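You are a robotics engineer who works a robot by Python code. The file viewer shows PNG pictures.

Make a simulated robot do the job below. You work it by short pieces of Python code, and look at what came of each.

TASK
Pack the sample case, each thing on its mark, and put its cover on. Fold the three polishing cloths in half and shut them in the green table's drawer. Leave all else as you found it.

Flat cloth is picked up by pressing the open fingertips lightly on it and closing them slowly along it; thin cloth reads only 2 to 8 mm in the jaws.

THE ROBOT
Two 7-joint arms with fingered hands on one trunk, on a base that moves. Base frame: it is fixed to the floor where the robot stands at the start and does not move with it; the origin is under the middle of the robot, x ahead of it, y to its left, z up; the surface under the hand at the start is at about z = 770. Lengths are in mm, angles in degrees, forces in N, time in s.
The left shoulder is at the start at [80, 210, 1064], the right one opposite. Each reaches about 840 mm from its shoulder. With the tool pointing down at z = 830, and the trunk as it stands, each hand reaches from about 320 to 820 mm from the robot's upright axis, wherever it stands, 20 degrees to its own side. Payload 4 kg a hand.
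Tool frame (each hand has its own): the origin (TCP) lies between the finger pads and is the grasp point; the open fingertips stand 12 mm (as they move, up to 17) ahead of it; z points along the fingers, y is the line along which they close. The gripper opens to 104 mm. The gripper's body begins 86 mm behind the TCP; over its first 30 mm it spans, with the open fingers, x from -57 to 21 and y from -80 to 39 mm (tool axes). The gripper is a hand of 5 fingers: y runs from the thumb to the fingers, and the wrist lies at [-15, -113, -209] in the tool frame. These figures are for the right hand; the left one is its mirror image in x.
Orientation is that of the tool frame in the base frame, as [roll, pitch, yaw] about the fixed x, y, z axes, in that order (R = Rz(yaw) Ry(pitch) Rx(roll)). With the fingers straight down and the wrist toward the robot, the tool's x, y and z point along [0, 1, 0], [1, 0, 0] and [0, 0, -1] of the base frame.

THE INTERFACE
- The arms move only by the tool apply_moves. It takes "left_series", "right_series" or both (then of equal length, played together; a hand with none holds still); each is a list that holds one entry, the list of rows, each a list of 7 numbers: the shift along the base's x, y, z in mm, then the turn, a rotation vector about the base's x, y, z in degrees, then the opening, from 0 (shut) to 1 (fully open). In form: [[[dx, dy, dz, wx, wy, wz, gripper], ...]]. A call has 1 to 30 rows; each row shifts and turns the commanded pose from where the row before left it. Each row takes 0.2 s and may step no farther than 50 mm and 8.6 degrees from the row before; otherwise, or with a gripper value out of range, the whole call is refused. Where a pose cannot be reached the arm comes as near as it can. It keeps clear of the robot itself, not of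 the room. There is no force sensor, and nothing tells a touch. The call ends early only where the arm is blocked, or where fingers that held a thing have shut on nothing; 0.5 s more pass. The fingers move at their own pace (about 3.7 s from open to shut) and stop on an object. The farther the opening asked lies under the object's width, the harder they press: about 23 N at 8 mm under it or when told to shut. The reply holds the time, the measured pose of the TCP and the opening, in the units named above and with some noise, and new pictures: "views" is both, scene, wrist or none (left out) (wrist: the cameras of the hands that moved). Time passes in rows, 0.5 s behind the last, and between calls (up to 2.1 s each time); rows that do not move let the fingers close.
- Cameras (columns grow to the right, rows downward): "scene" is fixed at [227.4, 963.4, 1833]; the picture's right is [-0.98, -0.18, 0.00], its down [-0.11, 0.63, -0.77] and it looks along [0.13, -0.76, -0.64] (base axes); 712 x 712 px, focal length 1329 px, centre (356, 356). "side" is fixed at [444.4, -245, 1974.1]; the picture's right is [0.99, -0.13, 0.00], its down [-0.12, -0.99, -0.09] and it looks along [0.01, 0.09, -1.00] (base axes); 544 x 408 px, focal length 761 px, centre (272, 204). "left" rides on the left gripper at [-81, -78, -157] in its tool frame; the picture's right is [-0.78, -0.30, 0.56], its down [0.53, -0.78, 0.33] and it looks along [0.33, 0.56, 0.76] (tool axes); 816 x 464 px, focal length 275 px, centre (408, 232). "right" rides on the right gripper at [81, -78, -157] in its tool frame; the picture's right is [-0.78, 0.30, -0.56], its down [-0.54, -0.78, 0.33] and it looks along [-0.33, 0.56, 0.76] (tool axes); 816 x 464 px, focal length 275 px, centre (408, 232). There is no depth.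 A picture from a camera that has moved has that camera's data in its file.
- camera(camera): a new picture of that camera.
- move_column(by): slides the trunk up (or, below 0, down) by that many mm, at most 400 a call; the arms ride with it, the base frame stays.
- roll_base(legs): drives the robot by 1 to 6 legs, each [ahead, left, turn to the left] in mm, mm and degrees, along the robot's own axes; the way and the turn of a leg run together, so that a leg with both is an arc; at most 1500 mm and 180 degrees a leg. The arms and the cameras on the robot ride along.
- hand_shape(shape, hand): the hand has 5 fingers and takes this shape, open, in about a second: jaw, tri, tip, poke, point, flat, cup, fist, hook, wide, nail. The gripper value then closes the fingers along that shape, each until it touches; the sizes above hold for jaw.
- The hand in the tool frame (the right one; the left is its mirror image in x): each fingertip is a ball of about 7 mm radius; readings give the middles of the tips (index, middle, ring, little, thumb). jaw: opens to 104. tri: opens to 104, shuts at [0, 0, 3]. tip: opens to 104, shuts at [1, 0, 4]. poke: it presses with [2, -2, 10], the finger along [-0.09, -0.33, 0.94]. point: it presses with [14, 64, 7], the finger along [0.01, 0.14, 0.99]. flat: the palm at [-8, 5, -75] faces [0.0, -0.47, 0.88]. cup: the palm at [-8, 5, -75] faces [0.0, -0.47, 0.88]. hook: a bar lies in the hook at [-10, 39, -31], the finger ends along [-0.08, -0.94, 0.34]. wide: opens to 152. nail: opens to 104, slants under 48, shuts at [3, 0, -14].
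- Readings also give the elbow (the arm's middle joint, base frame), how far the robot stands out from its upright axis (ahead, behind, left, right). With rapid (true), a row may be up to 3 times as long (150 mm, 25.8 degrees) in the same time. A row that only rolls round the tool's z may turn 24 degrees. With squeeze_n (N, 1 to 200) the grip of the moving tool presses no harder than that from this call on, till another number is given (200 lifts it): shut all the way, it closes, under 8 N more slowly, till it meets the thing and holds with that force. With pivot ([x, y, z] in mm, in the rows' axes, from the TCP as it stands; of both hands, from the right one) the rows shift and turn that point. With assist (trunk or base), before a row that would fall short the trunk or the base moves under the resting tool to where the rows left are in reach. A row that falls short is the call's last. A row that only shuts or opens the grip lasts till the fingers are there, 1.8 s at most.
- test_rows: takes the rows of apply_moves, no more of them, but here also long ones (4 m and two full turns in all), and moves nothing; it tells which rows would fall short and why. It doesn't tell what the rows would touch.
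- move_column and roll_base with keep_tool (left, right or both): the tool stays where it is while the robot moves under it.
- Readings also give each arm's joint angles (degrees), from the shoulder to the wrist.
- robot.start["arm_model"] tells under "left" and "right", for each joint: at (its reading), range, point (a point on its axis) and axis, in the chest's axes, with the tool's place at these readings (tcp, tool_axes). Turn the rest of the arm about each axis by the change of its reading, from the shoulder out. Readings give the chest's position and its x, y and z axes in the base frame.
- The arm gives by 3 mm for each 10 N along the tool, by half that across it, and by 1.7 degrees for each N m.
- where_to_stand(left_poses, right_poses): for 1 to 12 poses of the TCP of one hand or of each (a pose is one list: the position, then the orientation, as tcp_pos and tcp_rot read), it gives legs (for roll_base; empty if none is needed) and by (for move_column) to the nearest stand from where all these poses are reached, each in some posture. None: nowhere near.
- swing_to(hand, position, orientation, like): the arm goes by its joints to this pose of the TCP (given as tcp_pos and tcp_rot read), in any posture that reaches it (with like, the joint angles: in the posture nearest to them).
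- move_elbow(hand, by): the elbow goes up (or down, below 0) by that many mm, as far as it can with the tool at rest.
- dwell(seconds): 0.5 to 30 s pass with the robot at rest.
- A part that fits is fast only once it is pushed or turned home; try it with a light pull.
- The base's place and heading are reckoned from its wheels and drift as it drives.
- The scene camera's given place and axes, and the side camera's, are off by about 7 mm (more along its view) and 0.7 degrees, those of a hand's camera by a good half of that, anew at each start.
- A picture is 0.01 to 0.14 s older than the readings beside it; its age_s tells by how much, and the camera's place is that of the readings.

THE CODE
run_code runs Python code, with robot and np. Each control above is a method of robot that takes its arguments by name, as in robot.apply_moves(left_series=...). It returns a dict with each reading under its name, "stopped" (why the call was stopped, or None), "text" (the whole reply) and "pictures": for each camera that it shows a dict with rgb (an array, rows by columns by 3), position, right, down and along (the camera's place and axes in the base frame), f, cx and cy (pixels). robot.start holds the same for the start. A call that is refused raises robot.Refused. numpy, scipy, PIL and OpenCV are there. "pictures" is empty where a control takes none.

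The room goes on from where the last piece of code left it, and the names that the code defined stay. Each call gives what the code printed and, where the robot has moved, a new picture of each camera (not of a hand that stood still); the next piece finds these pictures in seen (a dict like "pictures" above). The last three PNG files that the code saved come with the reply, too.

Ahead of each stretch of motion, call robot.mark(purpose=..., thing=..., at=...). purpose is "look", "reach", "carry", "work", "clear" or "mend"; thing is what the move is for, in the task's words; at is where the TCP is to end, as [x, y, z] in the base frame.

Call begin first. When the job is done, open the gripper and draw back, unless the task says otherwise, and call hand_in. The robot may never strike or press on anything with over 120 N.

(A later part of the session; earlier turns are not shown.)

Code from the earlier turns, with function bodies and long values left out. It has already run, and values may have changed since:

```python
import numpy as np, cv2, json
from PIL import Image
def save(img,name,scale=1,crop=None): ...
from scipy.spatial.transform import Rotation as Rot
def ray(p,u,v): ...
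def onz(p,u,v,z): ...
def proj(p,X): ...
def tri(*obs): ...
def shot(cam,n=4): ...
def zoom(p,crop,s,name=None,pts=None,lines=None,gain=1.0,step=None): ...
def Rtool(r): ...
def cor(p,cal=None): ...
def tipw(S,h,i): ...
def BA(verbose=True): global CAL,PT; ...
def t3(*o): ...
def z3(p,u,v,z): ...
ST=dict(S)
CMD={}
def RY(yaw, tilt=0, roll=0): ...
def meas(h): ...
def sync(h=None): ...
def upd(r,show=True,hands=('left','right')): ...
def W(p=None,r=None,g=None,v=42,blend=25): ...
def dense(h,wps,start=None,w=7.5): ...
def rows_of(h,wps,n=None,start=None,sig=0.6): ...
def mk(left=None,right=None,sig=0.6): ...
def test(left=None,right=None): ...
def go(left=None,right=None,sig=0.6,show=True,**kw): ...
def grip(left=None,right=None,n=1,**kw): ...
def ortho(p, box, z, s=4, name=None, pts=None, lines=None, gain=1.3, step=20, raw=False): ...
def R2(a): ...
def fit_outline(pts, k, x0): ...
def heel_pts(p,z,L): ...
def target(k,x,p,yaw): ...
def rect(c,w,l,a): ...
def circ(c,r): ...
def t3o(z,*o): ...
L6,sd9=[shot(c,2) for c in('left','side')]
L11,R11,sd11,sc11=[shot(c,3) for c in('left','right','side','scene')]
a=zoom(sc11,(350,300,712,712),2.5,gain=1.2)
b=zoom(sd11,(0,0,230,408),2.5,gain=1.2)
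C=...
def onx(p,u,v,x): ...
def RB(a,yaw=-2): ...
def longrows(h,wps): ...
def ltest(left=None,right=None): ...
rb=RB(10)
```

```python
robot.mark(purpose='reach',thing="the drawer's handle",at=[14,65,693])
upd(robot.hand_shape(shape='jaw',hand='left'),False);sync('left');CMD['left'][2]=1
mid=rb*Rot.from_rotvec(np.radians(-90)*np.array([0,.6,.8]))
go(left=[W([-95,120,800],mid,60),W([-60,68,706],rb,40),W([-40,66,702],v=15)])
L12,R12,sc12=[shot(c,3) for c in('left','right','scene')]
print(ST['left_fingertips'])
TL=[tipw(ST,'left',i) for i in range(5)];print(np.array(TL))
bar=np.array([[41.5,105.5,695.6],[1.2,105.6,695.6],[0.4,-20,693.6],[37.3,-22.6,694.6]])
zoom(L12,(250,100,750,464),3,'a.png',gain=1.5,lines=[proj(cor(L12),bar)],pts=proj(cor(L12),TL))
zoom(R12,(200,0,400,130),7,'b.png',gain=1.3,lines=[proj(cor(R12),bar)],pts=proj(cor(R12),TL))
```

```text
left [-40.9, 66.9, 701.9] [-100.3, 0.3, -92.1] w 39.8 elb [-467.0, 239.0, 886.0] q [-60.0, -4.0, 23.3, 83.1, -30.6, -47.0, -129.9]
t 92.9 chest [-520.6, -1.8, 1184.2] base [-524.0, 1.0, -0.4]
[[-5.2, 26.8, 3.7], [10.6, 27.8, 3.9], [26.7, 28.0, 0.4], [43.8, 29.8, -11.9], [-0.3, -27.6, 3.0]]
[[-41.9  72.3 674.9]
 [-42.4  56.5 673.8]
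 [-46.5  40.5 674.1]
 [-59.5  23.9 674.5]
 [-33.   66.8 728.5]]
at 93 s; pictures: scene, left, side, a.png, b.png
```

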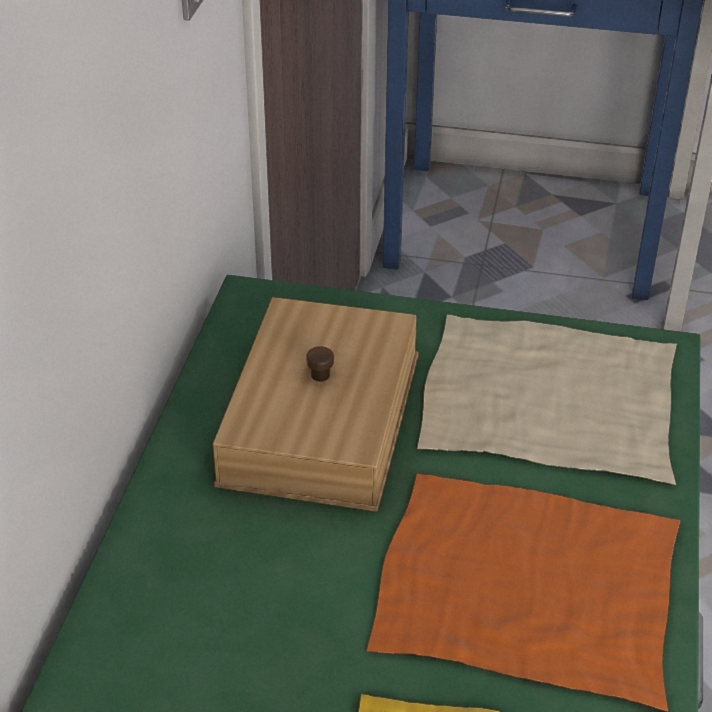

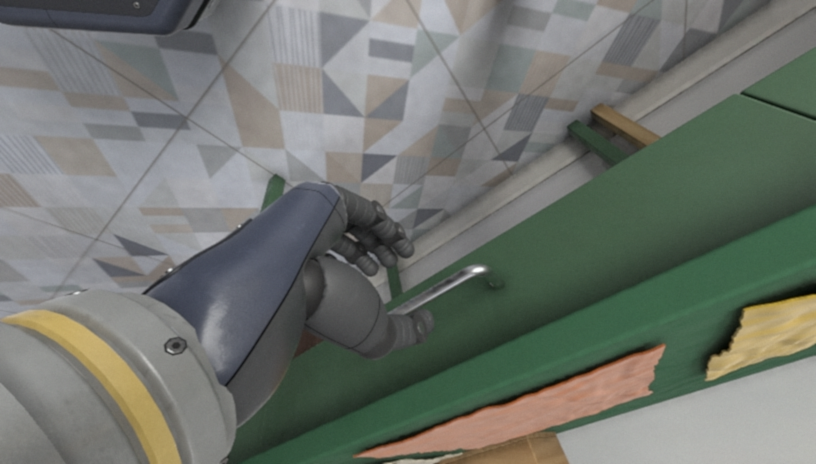

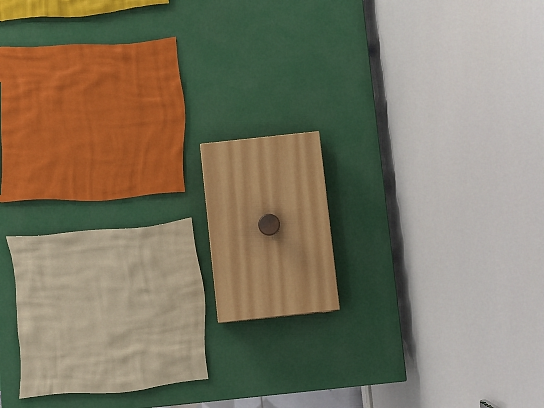

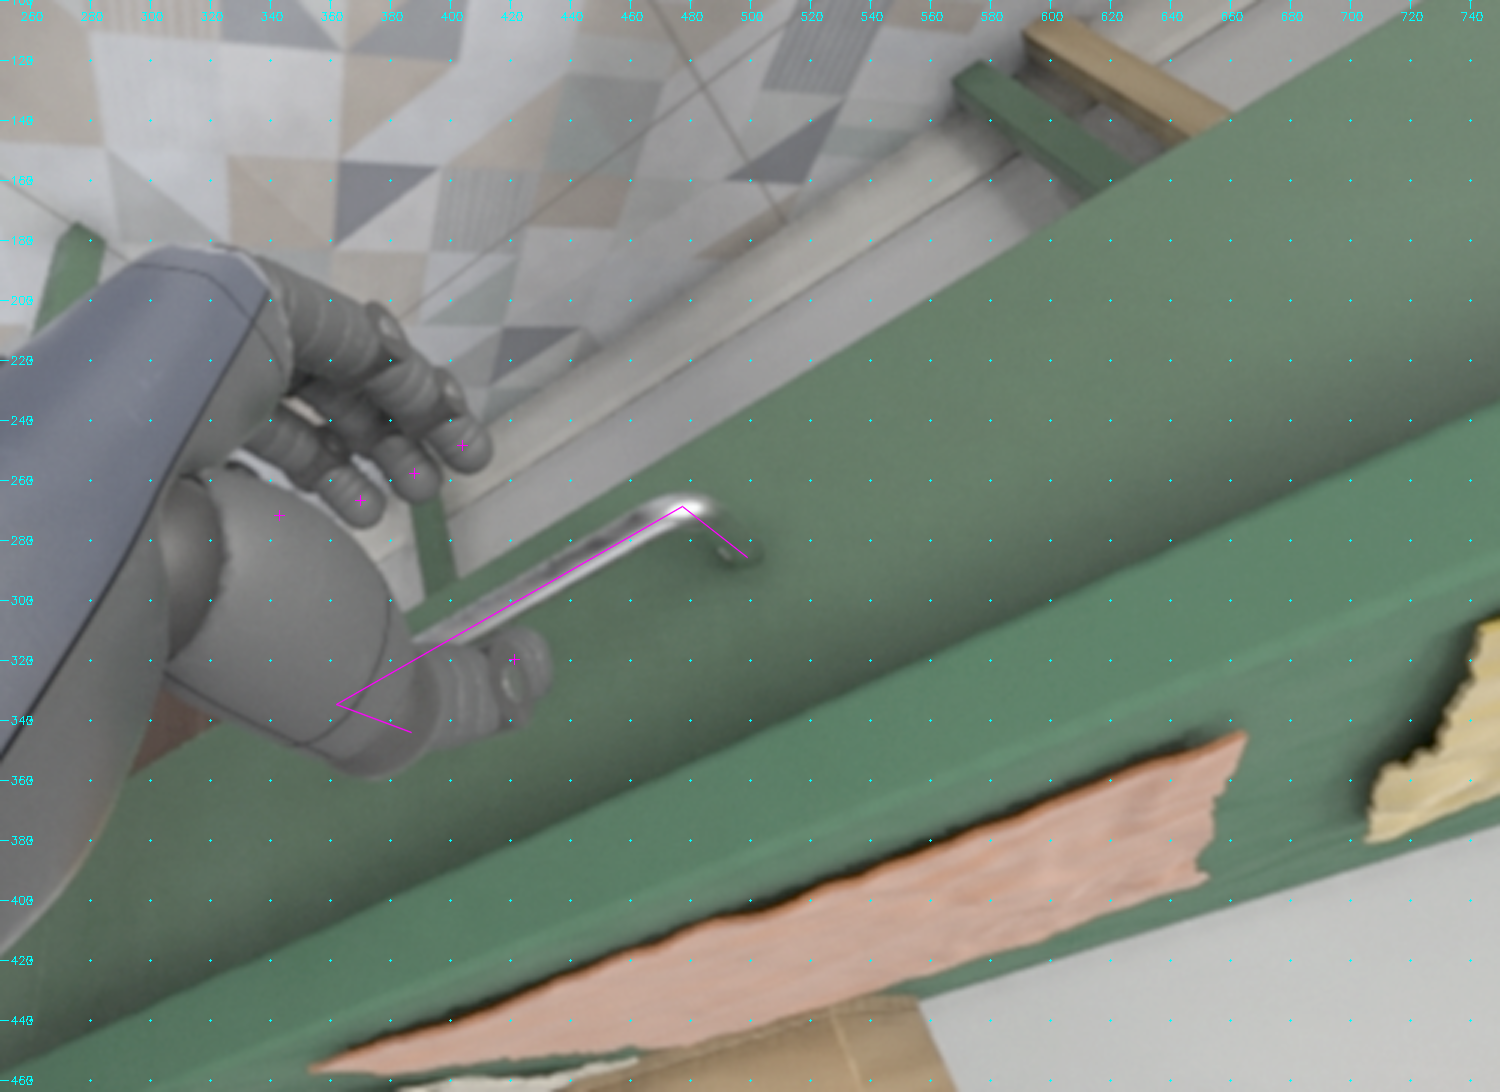

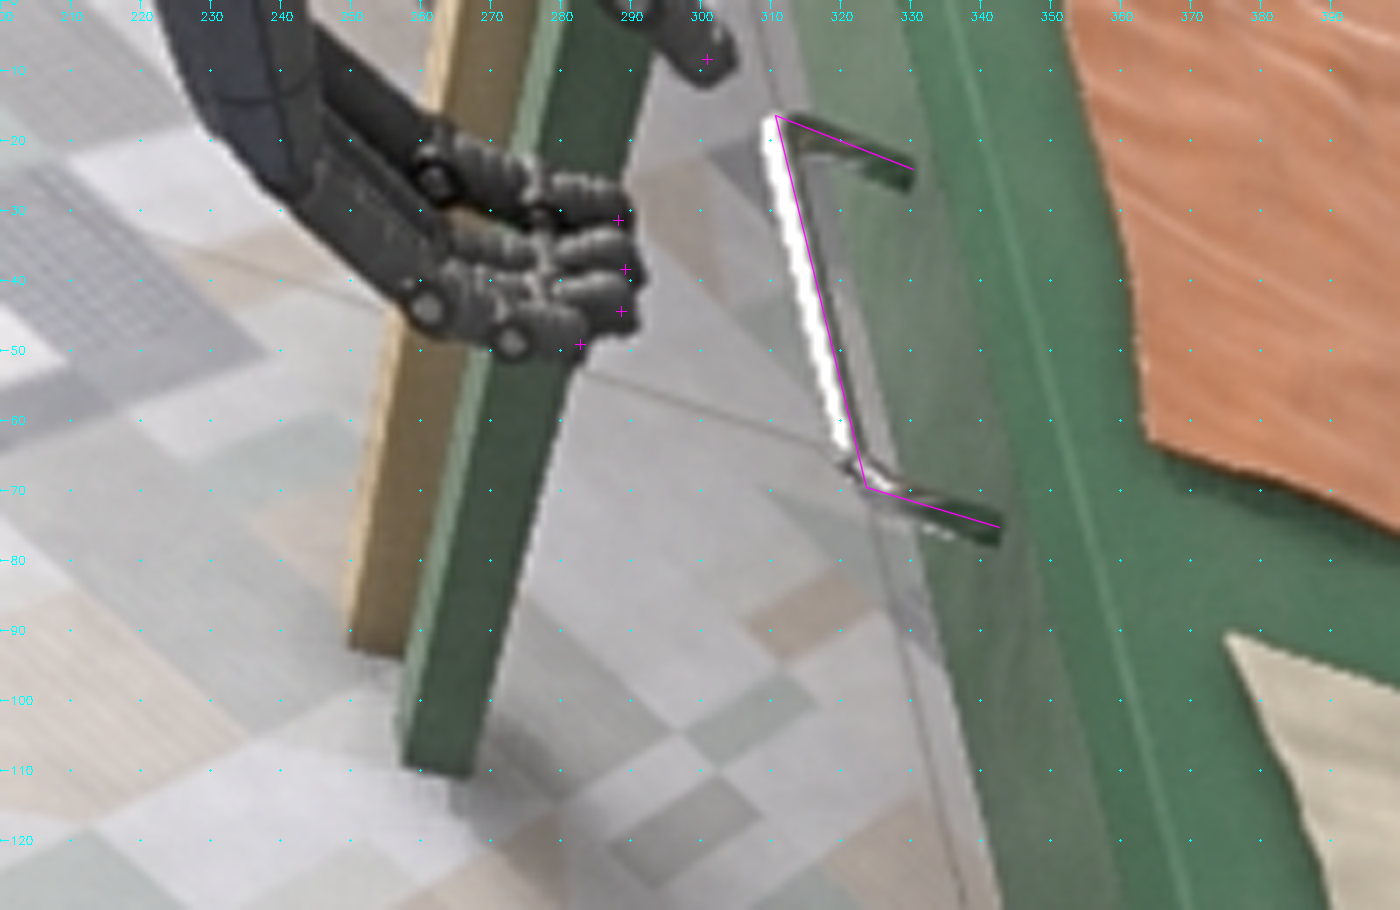

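```python
print('table underside',onx(L12,500,335,10.5),'top',onx(L12,500,382,10.5),'drawer bottom',onx(L12,500,237,41))
go(left=[W([-10,64.5,699],None,34,v=20),W([14,63.5,696],v=12)])
grip(left=0,squeeze_n=200)
robot.mark(purpose='work',thing="the green table's drawer",at=[-236,72,696])
ax=np.array([-np.cos(np.radians(2)),np.sin(np.radians(2)),0]);ph=CMD['left'][0].copy()
go(left=[W(ph+ax*25,v=8),W(ph+ax*220,v=22)])
print(ST['left_fingertips'])
L13,R13=[shot(c,2) for c in('left','right')]
zoom(R13,(0,0,600,330),2.5,'b.png',gain=1.3)
```

```text
table underside [ 10.5  97.9 743. ] top [ 10.5  85.6 768.6] drawer bottom [ 41.  126.7 653.6]
left [13.7, 64.2, 696.4] [-100.3, 0.2, -92.1] w 34.3 elb [-440.0, 192.0, 884.0] q [-53.7, 6.1, 27.8, 73.4, -28.6, -41.8, -141.4]
t 94.9 chest [-520.4, -2.0, 1184.2] base [-524.0, 1.0, -0.4]
left [13.7, 64.2, 695.3] [-100.2, 0.3, -92.1] w 0.0 elb [-440.0, 192.0, 884.0] q [-53.8, 6.1, 27.7, 73.3, -28.9, -41.7, -141.2]
t 96.8 chest [-519.9, -2.0, 1184.2] base [-524.0, 1.0, -0.4]
[[-5.7, 9.3, 3.8], [10.1, 5.3, 4.2], [29.0, 11.7, 0.1], [43.7, 13.8, -11.8], [-0.3, -3.2, 1.9]]
left [-202.4, 70.9, 695.3] [-100.1, 0.4, -92.1] w 0.0 elb [-484.0, 340.0, 917.0] q [-71.0, -23.4, 0.0, 95.5, -45.8, -63.2, -92.5]
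t 100.1 chest [-518.9, -1.9, 1184.4] base [-523.9, 1.0, -0.4]
left err [ 3.5 -0.3 -0.7] 0.4
[[-6.4, 6.9, 3.8], [10.1, 2.8, 4.0], [27.0, 9.2, -0.3], [41.4, 14.1, -12.4], [-0.9, -1.0, 1.3]]
at 100 s; pictures: scene, left, side, b.png
```

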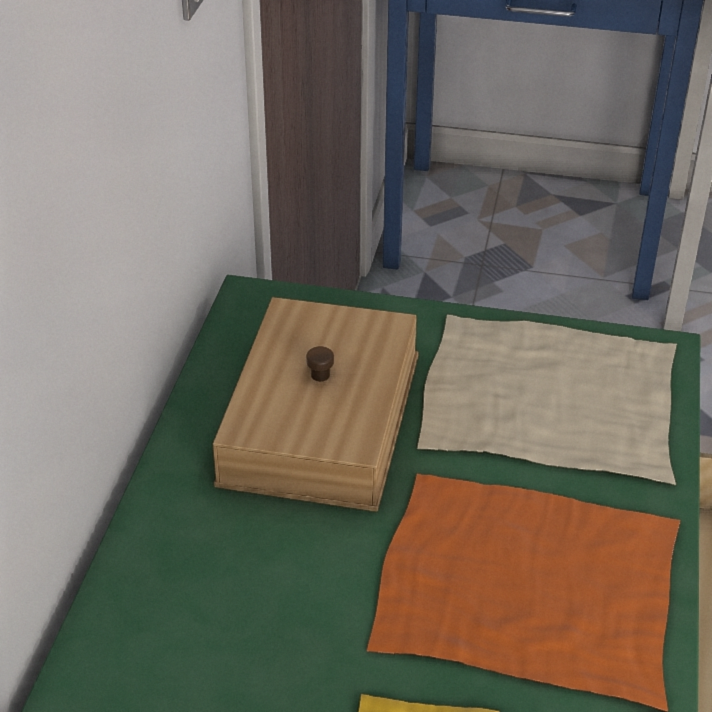

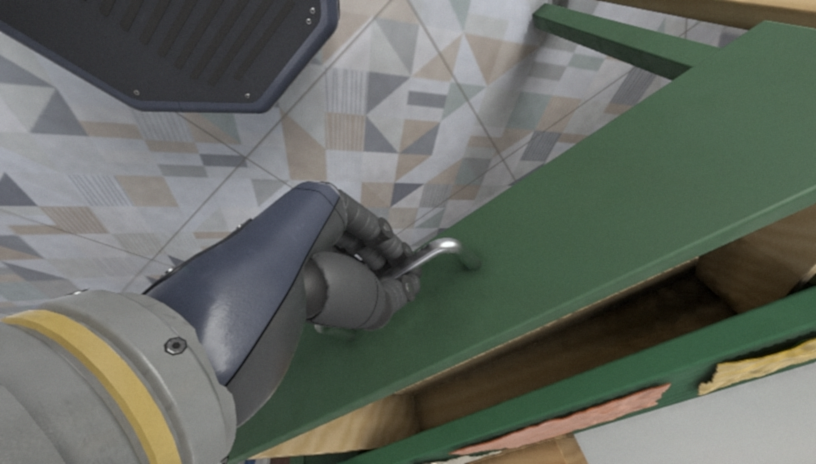

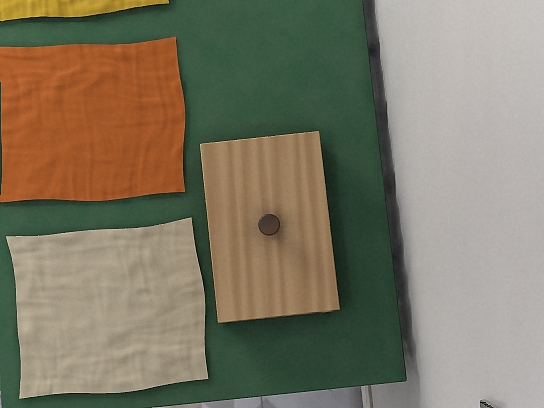

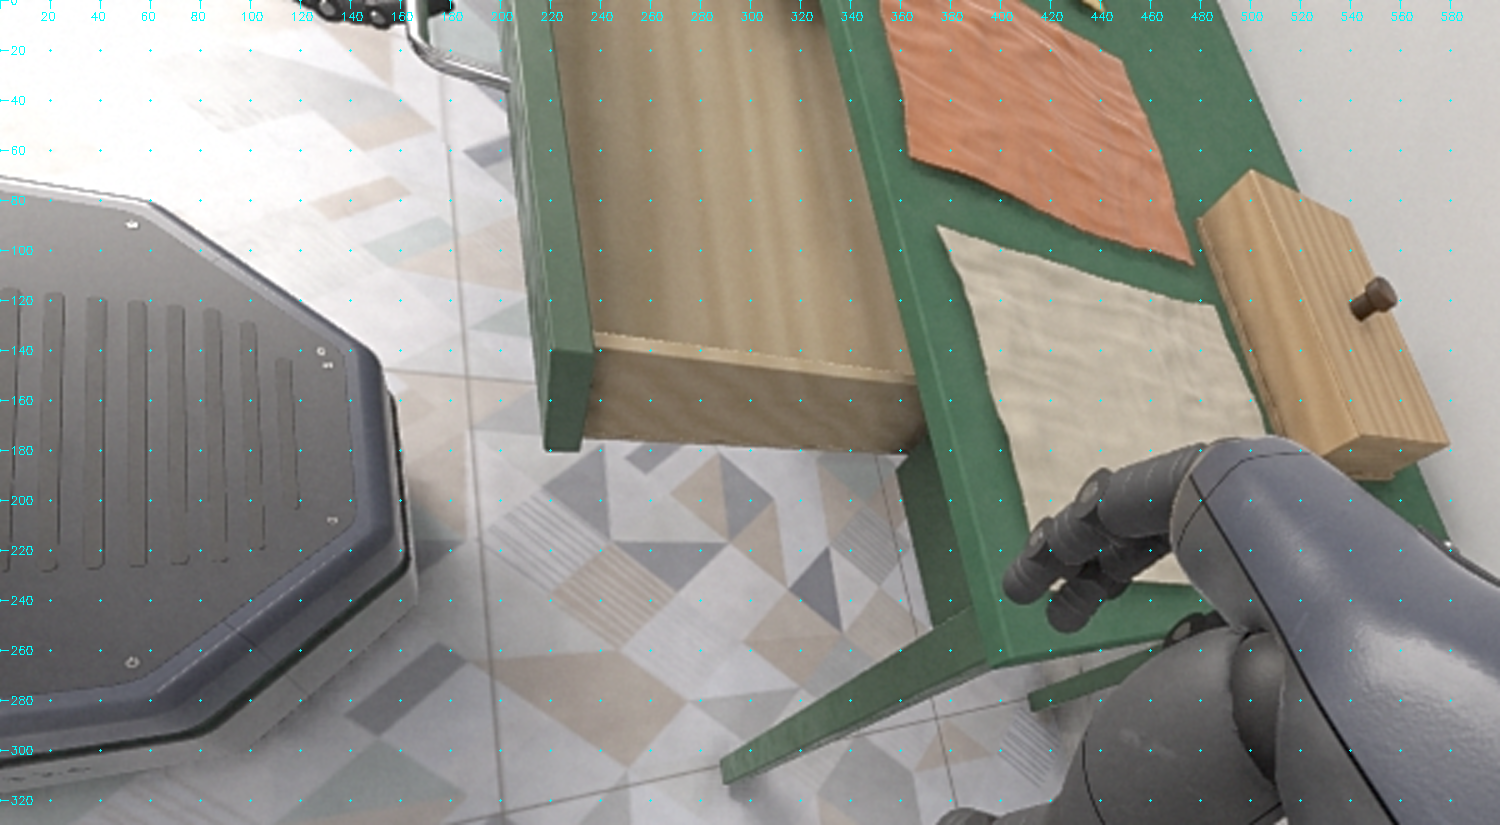

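```python
zoom(L13,(300,200,816,464),3,'a.png',gain=2.2)
for z in(655,660,665): print(z,z3(L13,697,268,z),z3(L13,418,430,z))
print(z3(R13,220.7,139.5,741),z3(R13,237,140,741),z3(R13,217,180,654),z3(R13,240,133,730),z3(R13,366,149,730),z3(R13,233,175,660))
```

```text
655 [182.2 301.6 655. ] [ 530.7 -480.9  655. ]
660 [164.5 296.8 660. ] [ 501.1 -459.2  660. ]
665 [146.7 291.9 665. ] [ 471.5 -437.5  665. ]
[-182.5 -226.4  741. ] [-166.2 -225.   741. ] [-184.7 -231.8  654. ] [-159.9 -206.6  730. ] [  18.1 -210.9  730. ] [-165.5 -226.7  660. ]
at 100 s; pictures: a.png
```

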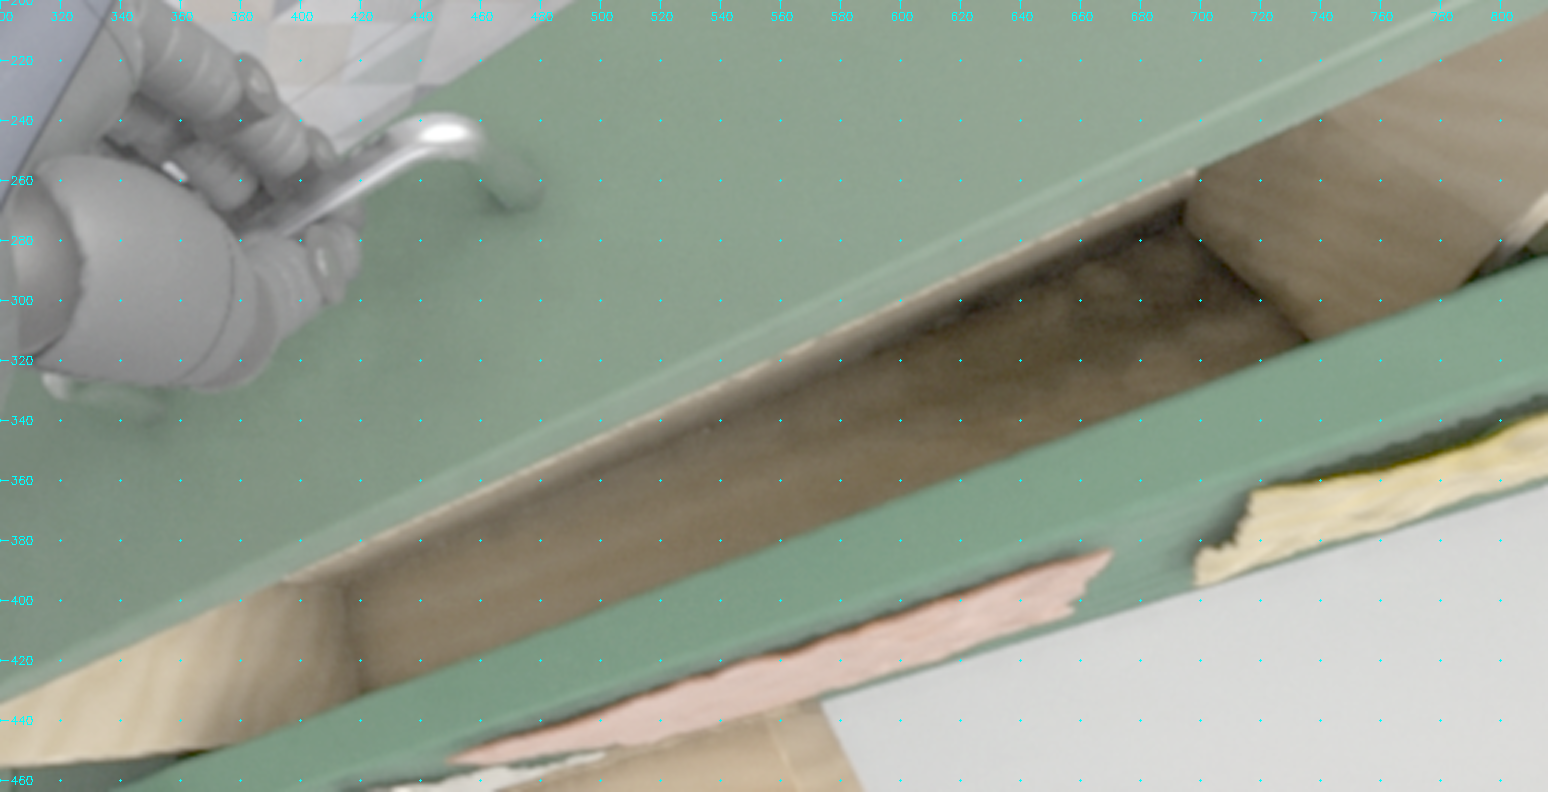

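```python
robot.mark(purpose='work',thing="the green table's drawer",at=list(ph+ax*292))
for d in(250,272,292):
    r=go(left=[W(ph+ax*d,v=10)],sig=0)
    lag=(CMD['left'][0]-meas('left')[0])@ax;print(d,lag,ST['left_fingertips'][0],ST['left_fingertips'][4])
    if lag>6.5 or r['stopped']: break
R13=shot('right',2);print(z3(R13,220.7,139.5,741))
zoom(R13,(0,0,600,330),2.5,'b.png',gain=1.3)
```

```text
left [-231.9, 71.9, 695.4] [-100.0, 0.4, -92.1] w 0.0 elb [-484.0, 348.0, 921.0] q [-71.5, -25.0, -5.4, 96.2, -48.6, -66.9, -87.3]
t 101.0 chest [-519.1, -1.8, 1184.4] base [-523.9, 1.0, -0.4]
left err [ 3.9 -0.3 -0.6] 0.4
250 3.9566398637033657 [-6.4, 6.9, 3.8] [-0.9, -1.0, 1.3]
left [-254.0, 72.7, 695.4] [-100.0, 0.4, -92.1] w 0.0 elb [-478.0, 353.0, 923.0] q [-73.5, -25.8, -8.8, 96.5, -49.9, -70.5, -83.1]
t 102.0 chest [-519.0, -2.0, 1183.9] base [-523.9, 1.0, -0.4]
left err [ 3.8 -0.3 -0.6] 0.4
272 3.8421829892193604 [-6.4, 6.9, 3.8] [-0.9, -1.0, 1.3]
left [-274.2, 73.3, 695.3] [-100.1, 0.4, -92.1] w 0.0 elb [-477.0, 355.0, 924.0] q [-73.8, -26.2, -12.7, 96.4, -51.3, -73.3, -79.9]
t 102.8 chest [-519.3, -1.9, 1183.9] base [-523.9, 1.0, -0.4]
left err [ 3.6 -0.4 -0.7] 0.4
292 3.6335485854121368 [-6.4, 6.9, 3.8] [-0.9, -1.0, 1.3]
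[-182.7 -226.4  741. ]
at 103 s; pictures: scene, left, side, b.png
```

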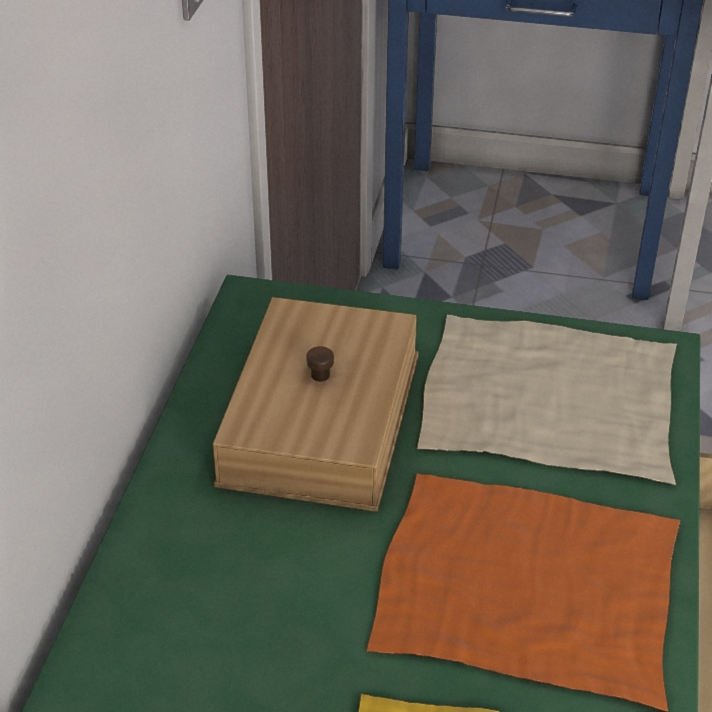

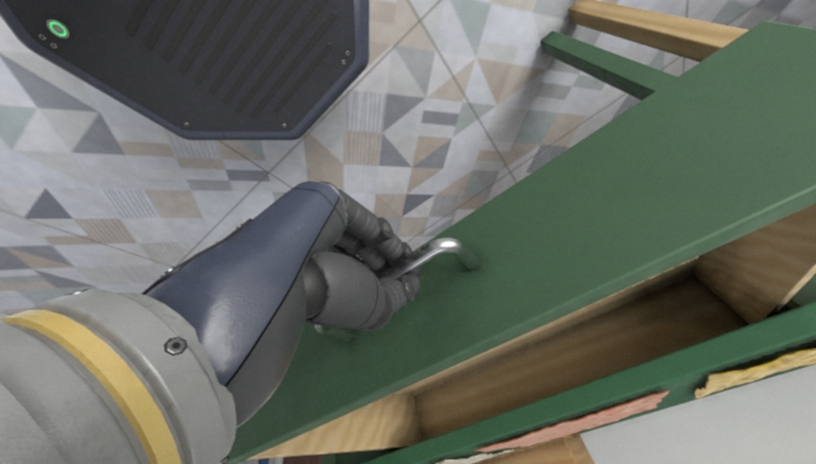

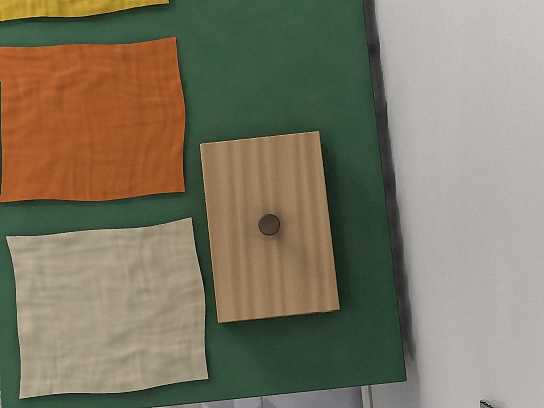

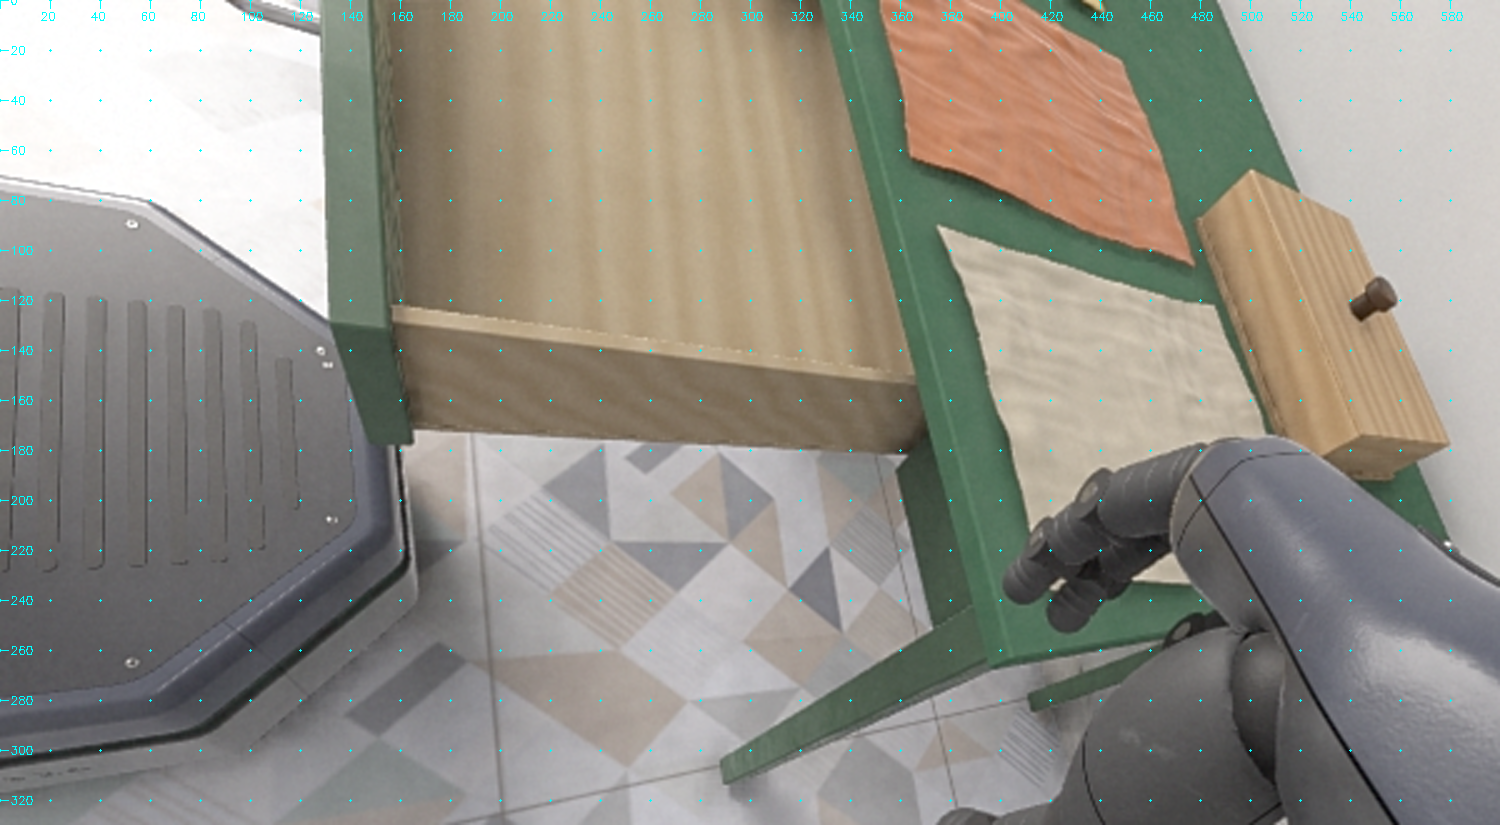

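```python
from scipy.spatial.transform import Slerp
def sl(a,b,t): return Slerp([0,1],Rot.concatenate([a,b]))(t)
pL=CMD['left'][0]
wl=[W(pL+ax*35,None,40,v=18),W([-312,85,775],sl(rb,mid,.3)),W([-230,70,860],mid),W([0,-30,880],RY(80),60),W([114,-69,860])]
wr=[W([-100,-440,910]),W([-80,-420,905]),W([-40,-380,900],RY(120)),W([40,-290,880],RY(96),60),W([110,-262,860])]
ltest(left=wl,right=wr)
print(robot.where_to_stand(left_poses=[[178,-160,782,180,0,80],[-170,40,690,180,0,80],[-25,40,820,180,0,80],[184,140,782,180,0,80]],right_poses=[[174,-353,782,180,0,96],[-170,-153,690,180,0,96],[-25,-153,820,180,0,96],[180,-53,782,180,0,96]])['text'])
```

```text
['every row is in reach', 'left fingertips at the last pose, as now bent (base frame): [[119.0, -76.0, 856.0], [118.0, -59.0, 856.0], [127.0, -43.0, 860.0], [133.0, -29.0, 873.0], [112.0, -69.0, 859.0]]']
legs: [[150.0, -75.0, 0.0]]
by: 0.0
at 103 s; pictures: scene, side
```

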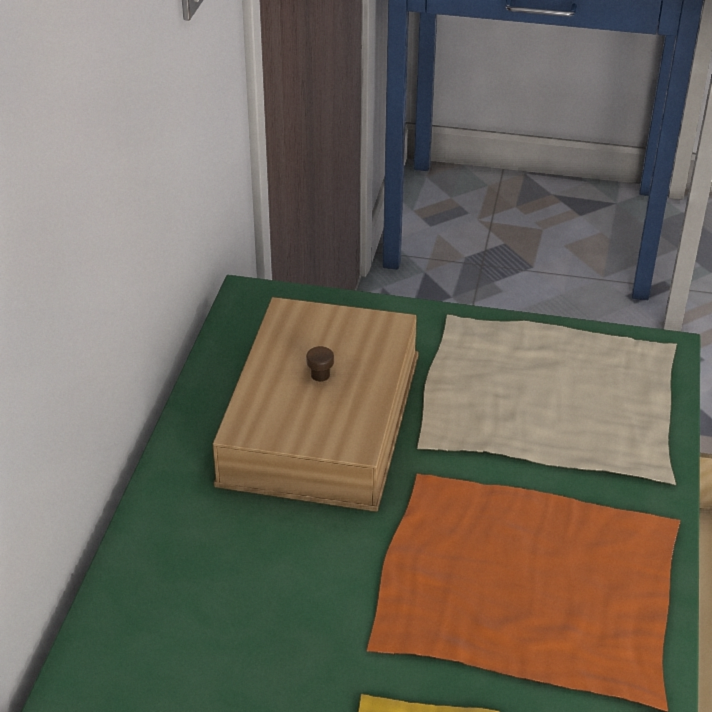

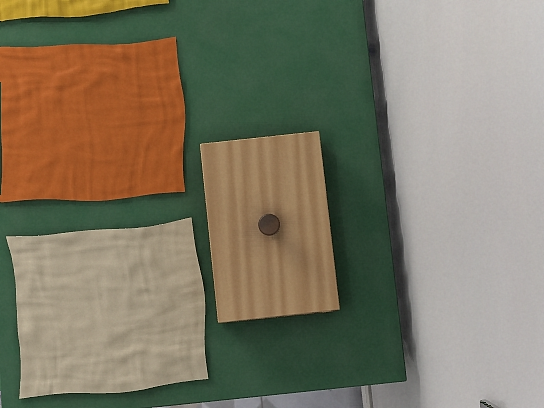

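```python
def trial(bx,by,seq):
    o=np.array([-524-bx,1-by,0])
    L=wl[:4]+[W(np.array(p)+o) for p in seq];R=wr[:4]+[W(np.array(p)+o-[5,193,0]) for p in seq]
    print(bx,by,end=' ');ltest(left=L,right=R)
seq=[[178,-160,860],[178,-160,782],[178,-160,960],[-25,45,940],[-25,45,820],[-170,50,690],[-170,50,850],[184,140,860],[184,140,782],[184,140,950]]
for b in[(-460,-90),(-430,-90),(-400,-90)]: trial(*b,seq)
```

```text
-460 -90 ['every row is in reach', 'left fingertips at the last pose, as now bent (base frame): [[125.0, 224.0, 946.0], [124.0, 241.0, 946.0], [133.0, 257.0, 950.0], [139.0, 271.0, 963.0], [118.0, 231.0, 949.0]]']
-430 -90 ['every row is in reach', 'left fingertips at the last pose, as now bent (base frame): [[95.0, 224.0, 946.0], [94.0, 241.0, 946.0], [103.0, 257.0, 950.0], [109.0, 271.0, 963.0], [88.0, 231.0, 949.0]]']
-400 -90 ["left hand would fall short: row 11 (row 11: the arm would meet the robot's body; short by 14.0 mm and 0.0 degrees; another posture of the arm reaches the last pose; with assist the robot looks for a place from which the rows are in reach)", 'left fingertips at the last pose, as now bent (base frame): [[65.0, 224.0, 946.0], [64.0, 241.0, 946.0], [73.0, 257.0, 950.0], [79.0, 271.0, 963.0], [58.0, 231.0, 949.0]]']
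at 103 s; pictures: scene, side
```

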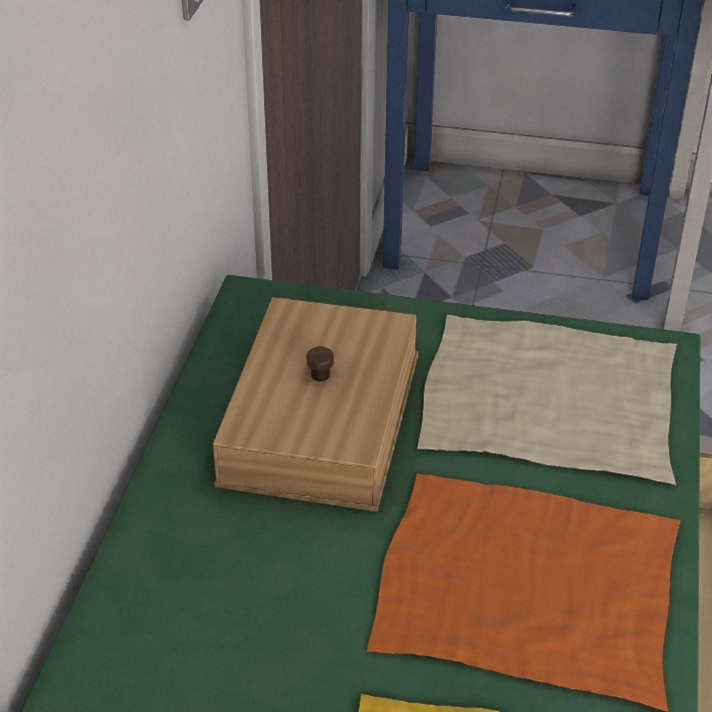

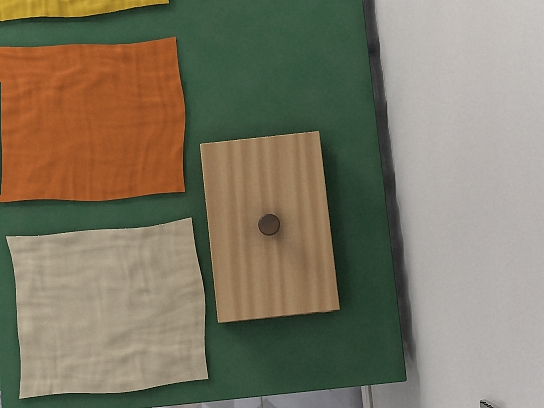

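```python
robot.mark(purpose='clear',thing="the drawer's handle",at=[-312,85,775])
grip(left=38)
upd(robot.hand_shape(shape='jaw',hand='right'),False);sync('right');CMD['right'][2]=1
robot.mark(purpose='reach',thing='the beige polishing cloth',at=[178,-160,782])
wl[-1]=W([99,-69,850]);wr=[W([-40,-380,900],RY(120)),W([40,-290,880],RY(96),60),W([94,-262,850])]
go(left=wl,right=wr)
upd(robot.roll_base(legs=[[79.6,-90.4,0]]));sync()
L14,R14,sd14,sc14=[shot(c,3) for c in('left','right','side','scene')]
TT=np.array([tipw(ST,h,i) for h in('left','right') for i in range(5)])
zoom(sc14,(400,200,712,520),4,'a.png',gain=1.3,pts=proj(cor(sc14),TT))
a=[ortho(p,(-280,400,-450,200),776,1.3,step=50) for p in(L14,R14)];Image.fromarray(np.hstack(a)).save('b.png')
```

```text
left [-278.8, 73.9, 696.6] [-100.3, 0.2, -92.1] w 38.6 elb [-477.0, 356.0, 924.0] q [-73.8, -26.5, -13.2, 96.8, -51.1, -73.7, -79.7]
t 104.3 chest [-521.3, -1.5, 1184.0] base [-524.0, 1.1, -0.4]
[[-6.5, 26.6, 4.0], [11.0, 26.8, 3.2], [28.5, 27.8, 0.8], [41.6, 28.8, -11.8], [0.1, -26.1, 3.1]]
left [97.8, -69.0, 850.4] [179.9, 0.0, 80.1] w 59.3 elb [-270.0, 94.0, 964.0] q [-32.9, 47.0, 7.5, 58.3, -16.5, -69.2, 17.5]
right [93.7, -261.3, 850.3] [-180.0, 0.0, 96.1] w 59.3 elb [-240.0, -430.0, 1210.0] q [43.2, 93.2, -120.8, 76.4, 72.6, -29.2, 44.1]
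t 112.1 chest [-518.6, -1.8, 1183.5] base [-524.0, 1.0, -0.4]
left [175.6, -159.0, 850.8] [179.9, 0.0, 80.0] w 59.3 elb [-192.0, 4.0, 964.0] q [-32.9, 46.9, 7.5, 58.4, -16.4, -69.3, 17.4]
right [170.8, -351.4, 850.4] [-180.0, 0.0, 96.0] w 59.3 elb [-163.0, -520.0, 1211.0] q [43.3, 93.2, -120.9, 76.6, 72.4, -29.2, 44.3]
t 114.0 chest [-440.5, -91.0, 1183.5] base [-443.3, -91.1, -1.1]
at 114 s; pictures: scene, right, left, side, a.png, b.png
```

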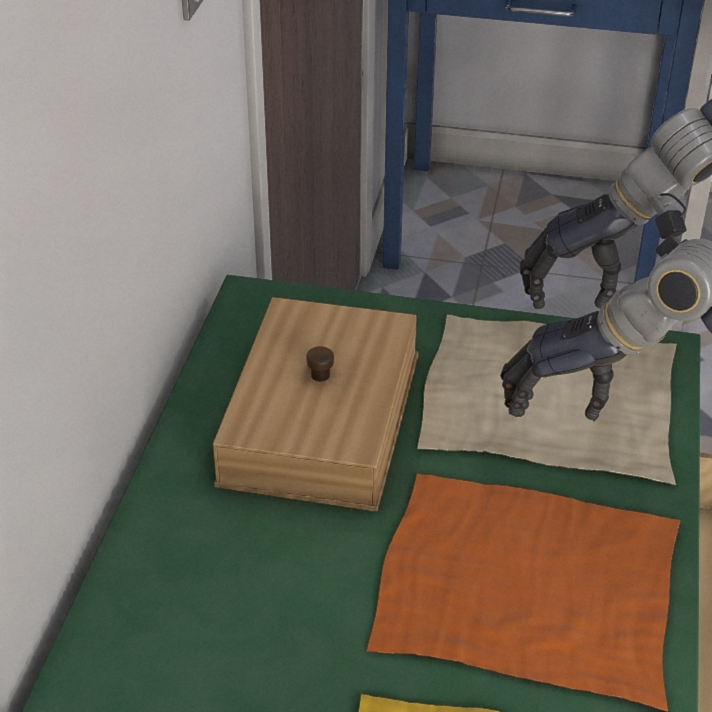

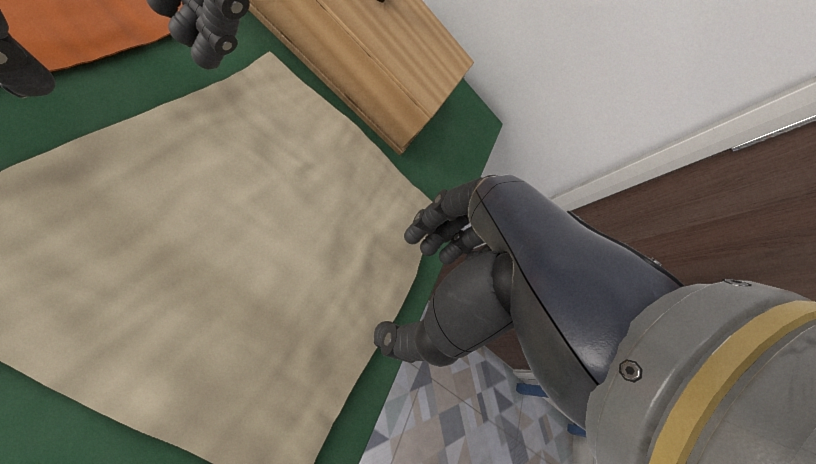

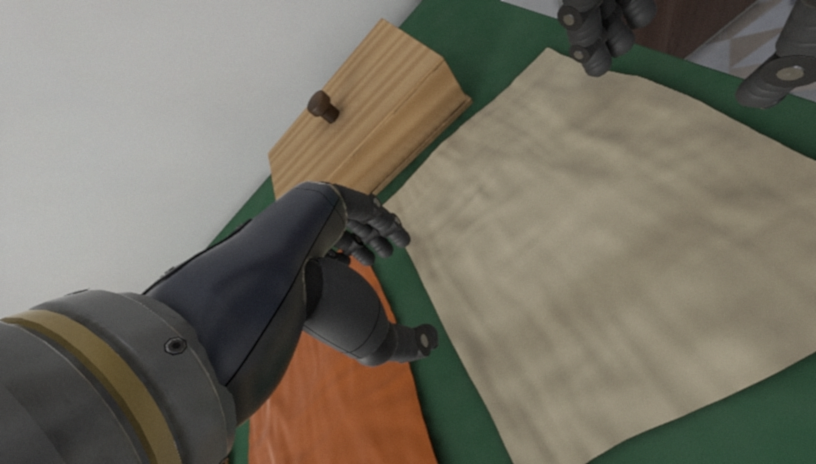

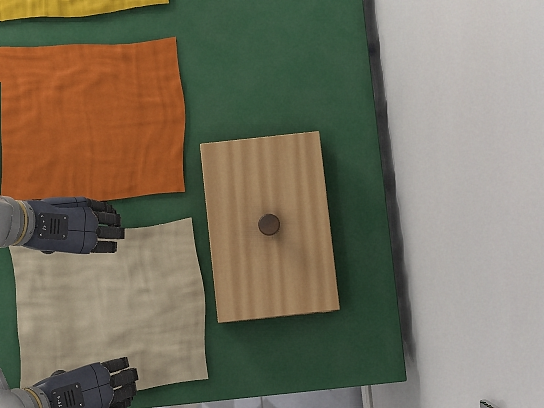

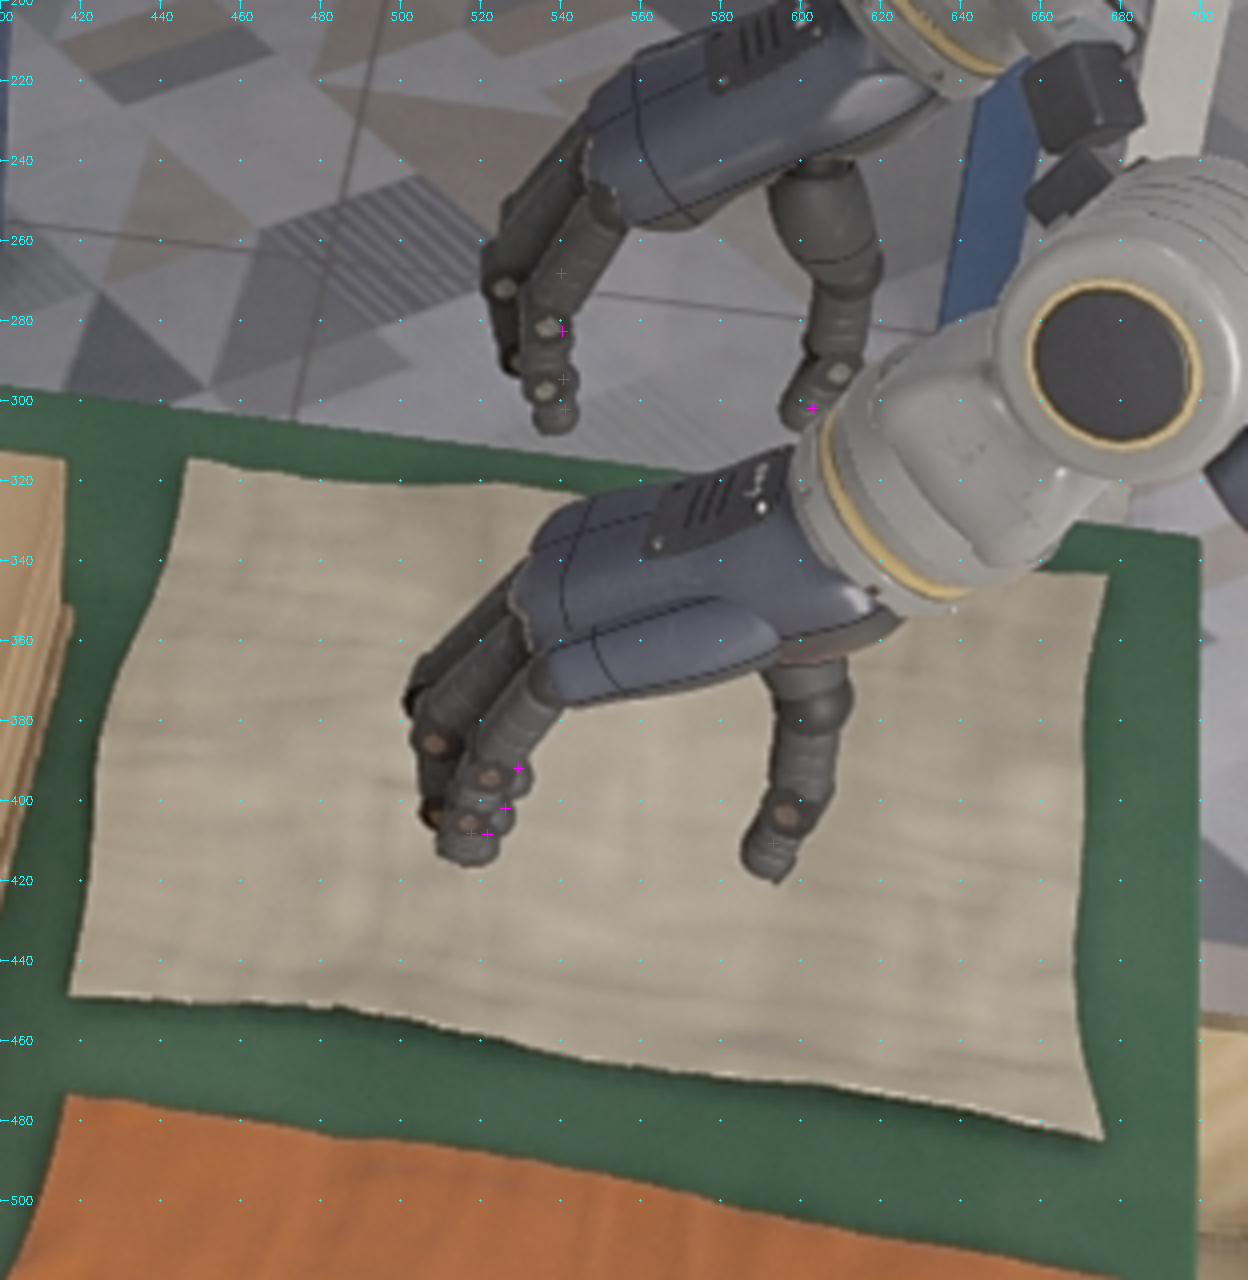

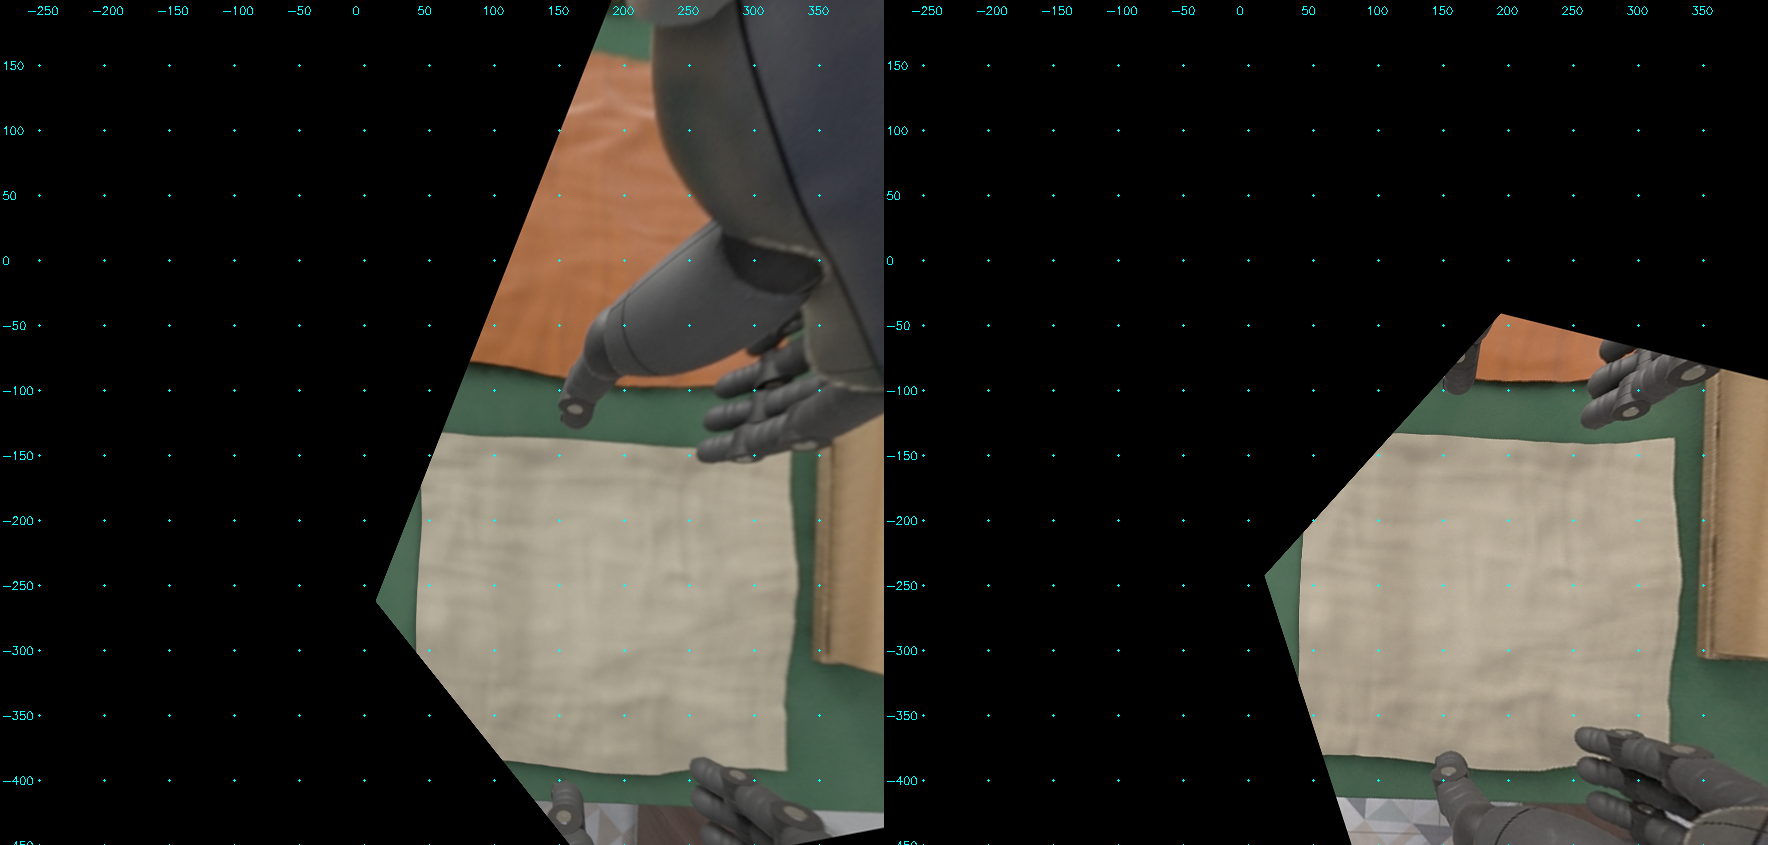

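```python
pl_,pr_=np.array([184.5,-165.]),np.array([179.5,-357.])
go(left=[W([*pl_,797],None,52,v=25),W([*pl_,782],v=6)],right=[W([*pr_,797],None,52,v=25),W([*pr_,782],v=6)])
for h in('left','right'): print(ST[h+'_fingertips'],[round(tipw(ST,h,i)[2],1) for i in range(5)])
L15,R15,sc15=[shot(c,2) for c in('left','right','scene')]
zoom(sc15,(440,280,712,520),5,'a.png',gain=1.3)
a=zoom(L15,(300,170,520,400),3.5,gain=1.4);b=zoom(R15,(300,170,520,400),3.5,gain=1.4);Image.fromarray(np.hstack([a,b])).save('b.png')
```

```text
left [184.6, -164.7, 782.6] [179.8, 0.0, 80.0] w 51.9 elb [-194.0, 9.0, 961.0] q [-32.2, 46.0, 7.0, 46.6, -17.7, -56.9, 21.2]
right [179.5, -357.2, 782.2] [179.9, 0.0, 96.0] w 52.3 elb [-151.0, -509.0, 1160.0] q [40.4, 83.4, -123.5, 66.9, 67.4, -24.1, 43.8]
t 115.7 chest [-440.7, -90.6, 1183.5] base [-443.3, -91.0, -1.1]
[[-6.7, 33.1, 3.3], [10.7, 33.5, 4.5], [28.0, 33.6, 0.0], [41.7, 35.4, -12.1], [-0.1, -33.4, 3.1]] [np.float64(779.4), np.float64(778.2), np.float64(782.7), np.float64(794.8), np.float64(779.4)]
[[5.7, 32.7, 4.1], [-10.9, 32.6, 4.4], [-27.0, 34.2, 1.1], [-42.6, 34.9, -11.8], [-0.4, -34.5, 3.3]] [np.float64(778.2), np.float64(777.9), np.float64(781.2), np.float64(794.1), np.float64(778.8)]
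at 116 s; pictures: scene, right, left, side, a.png, b.png
```

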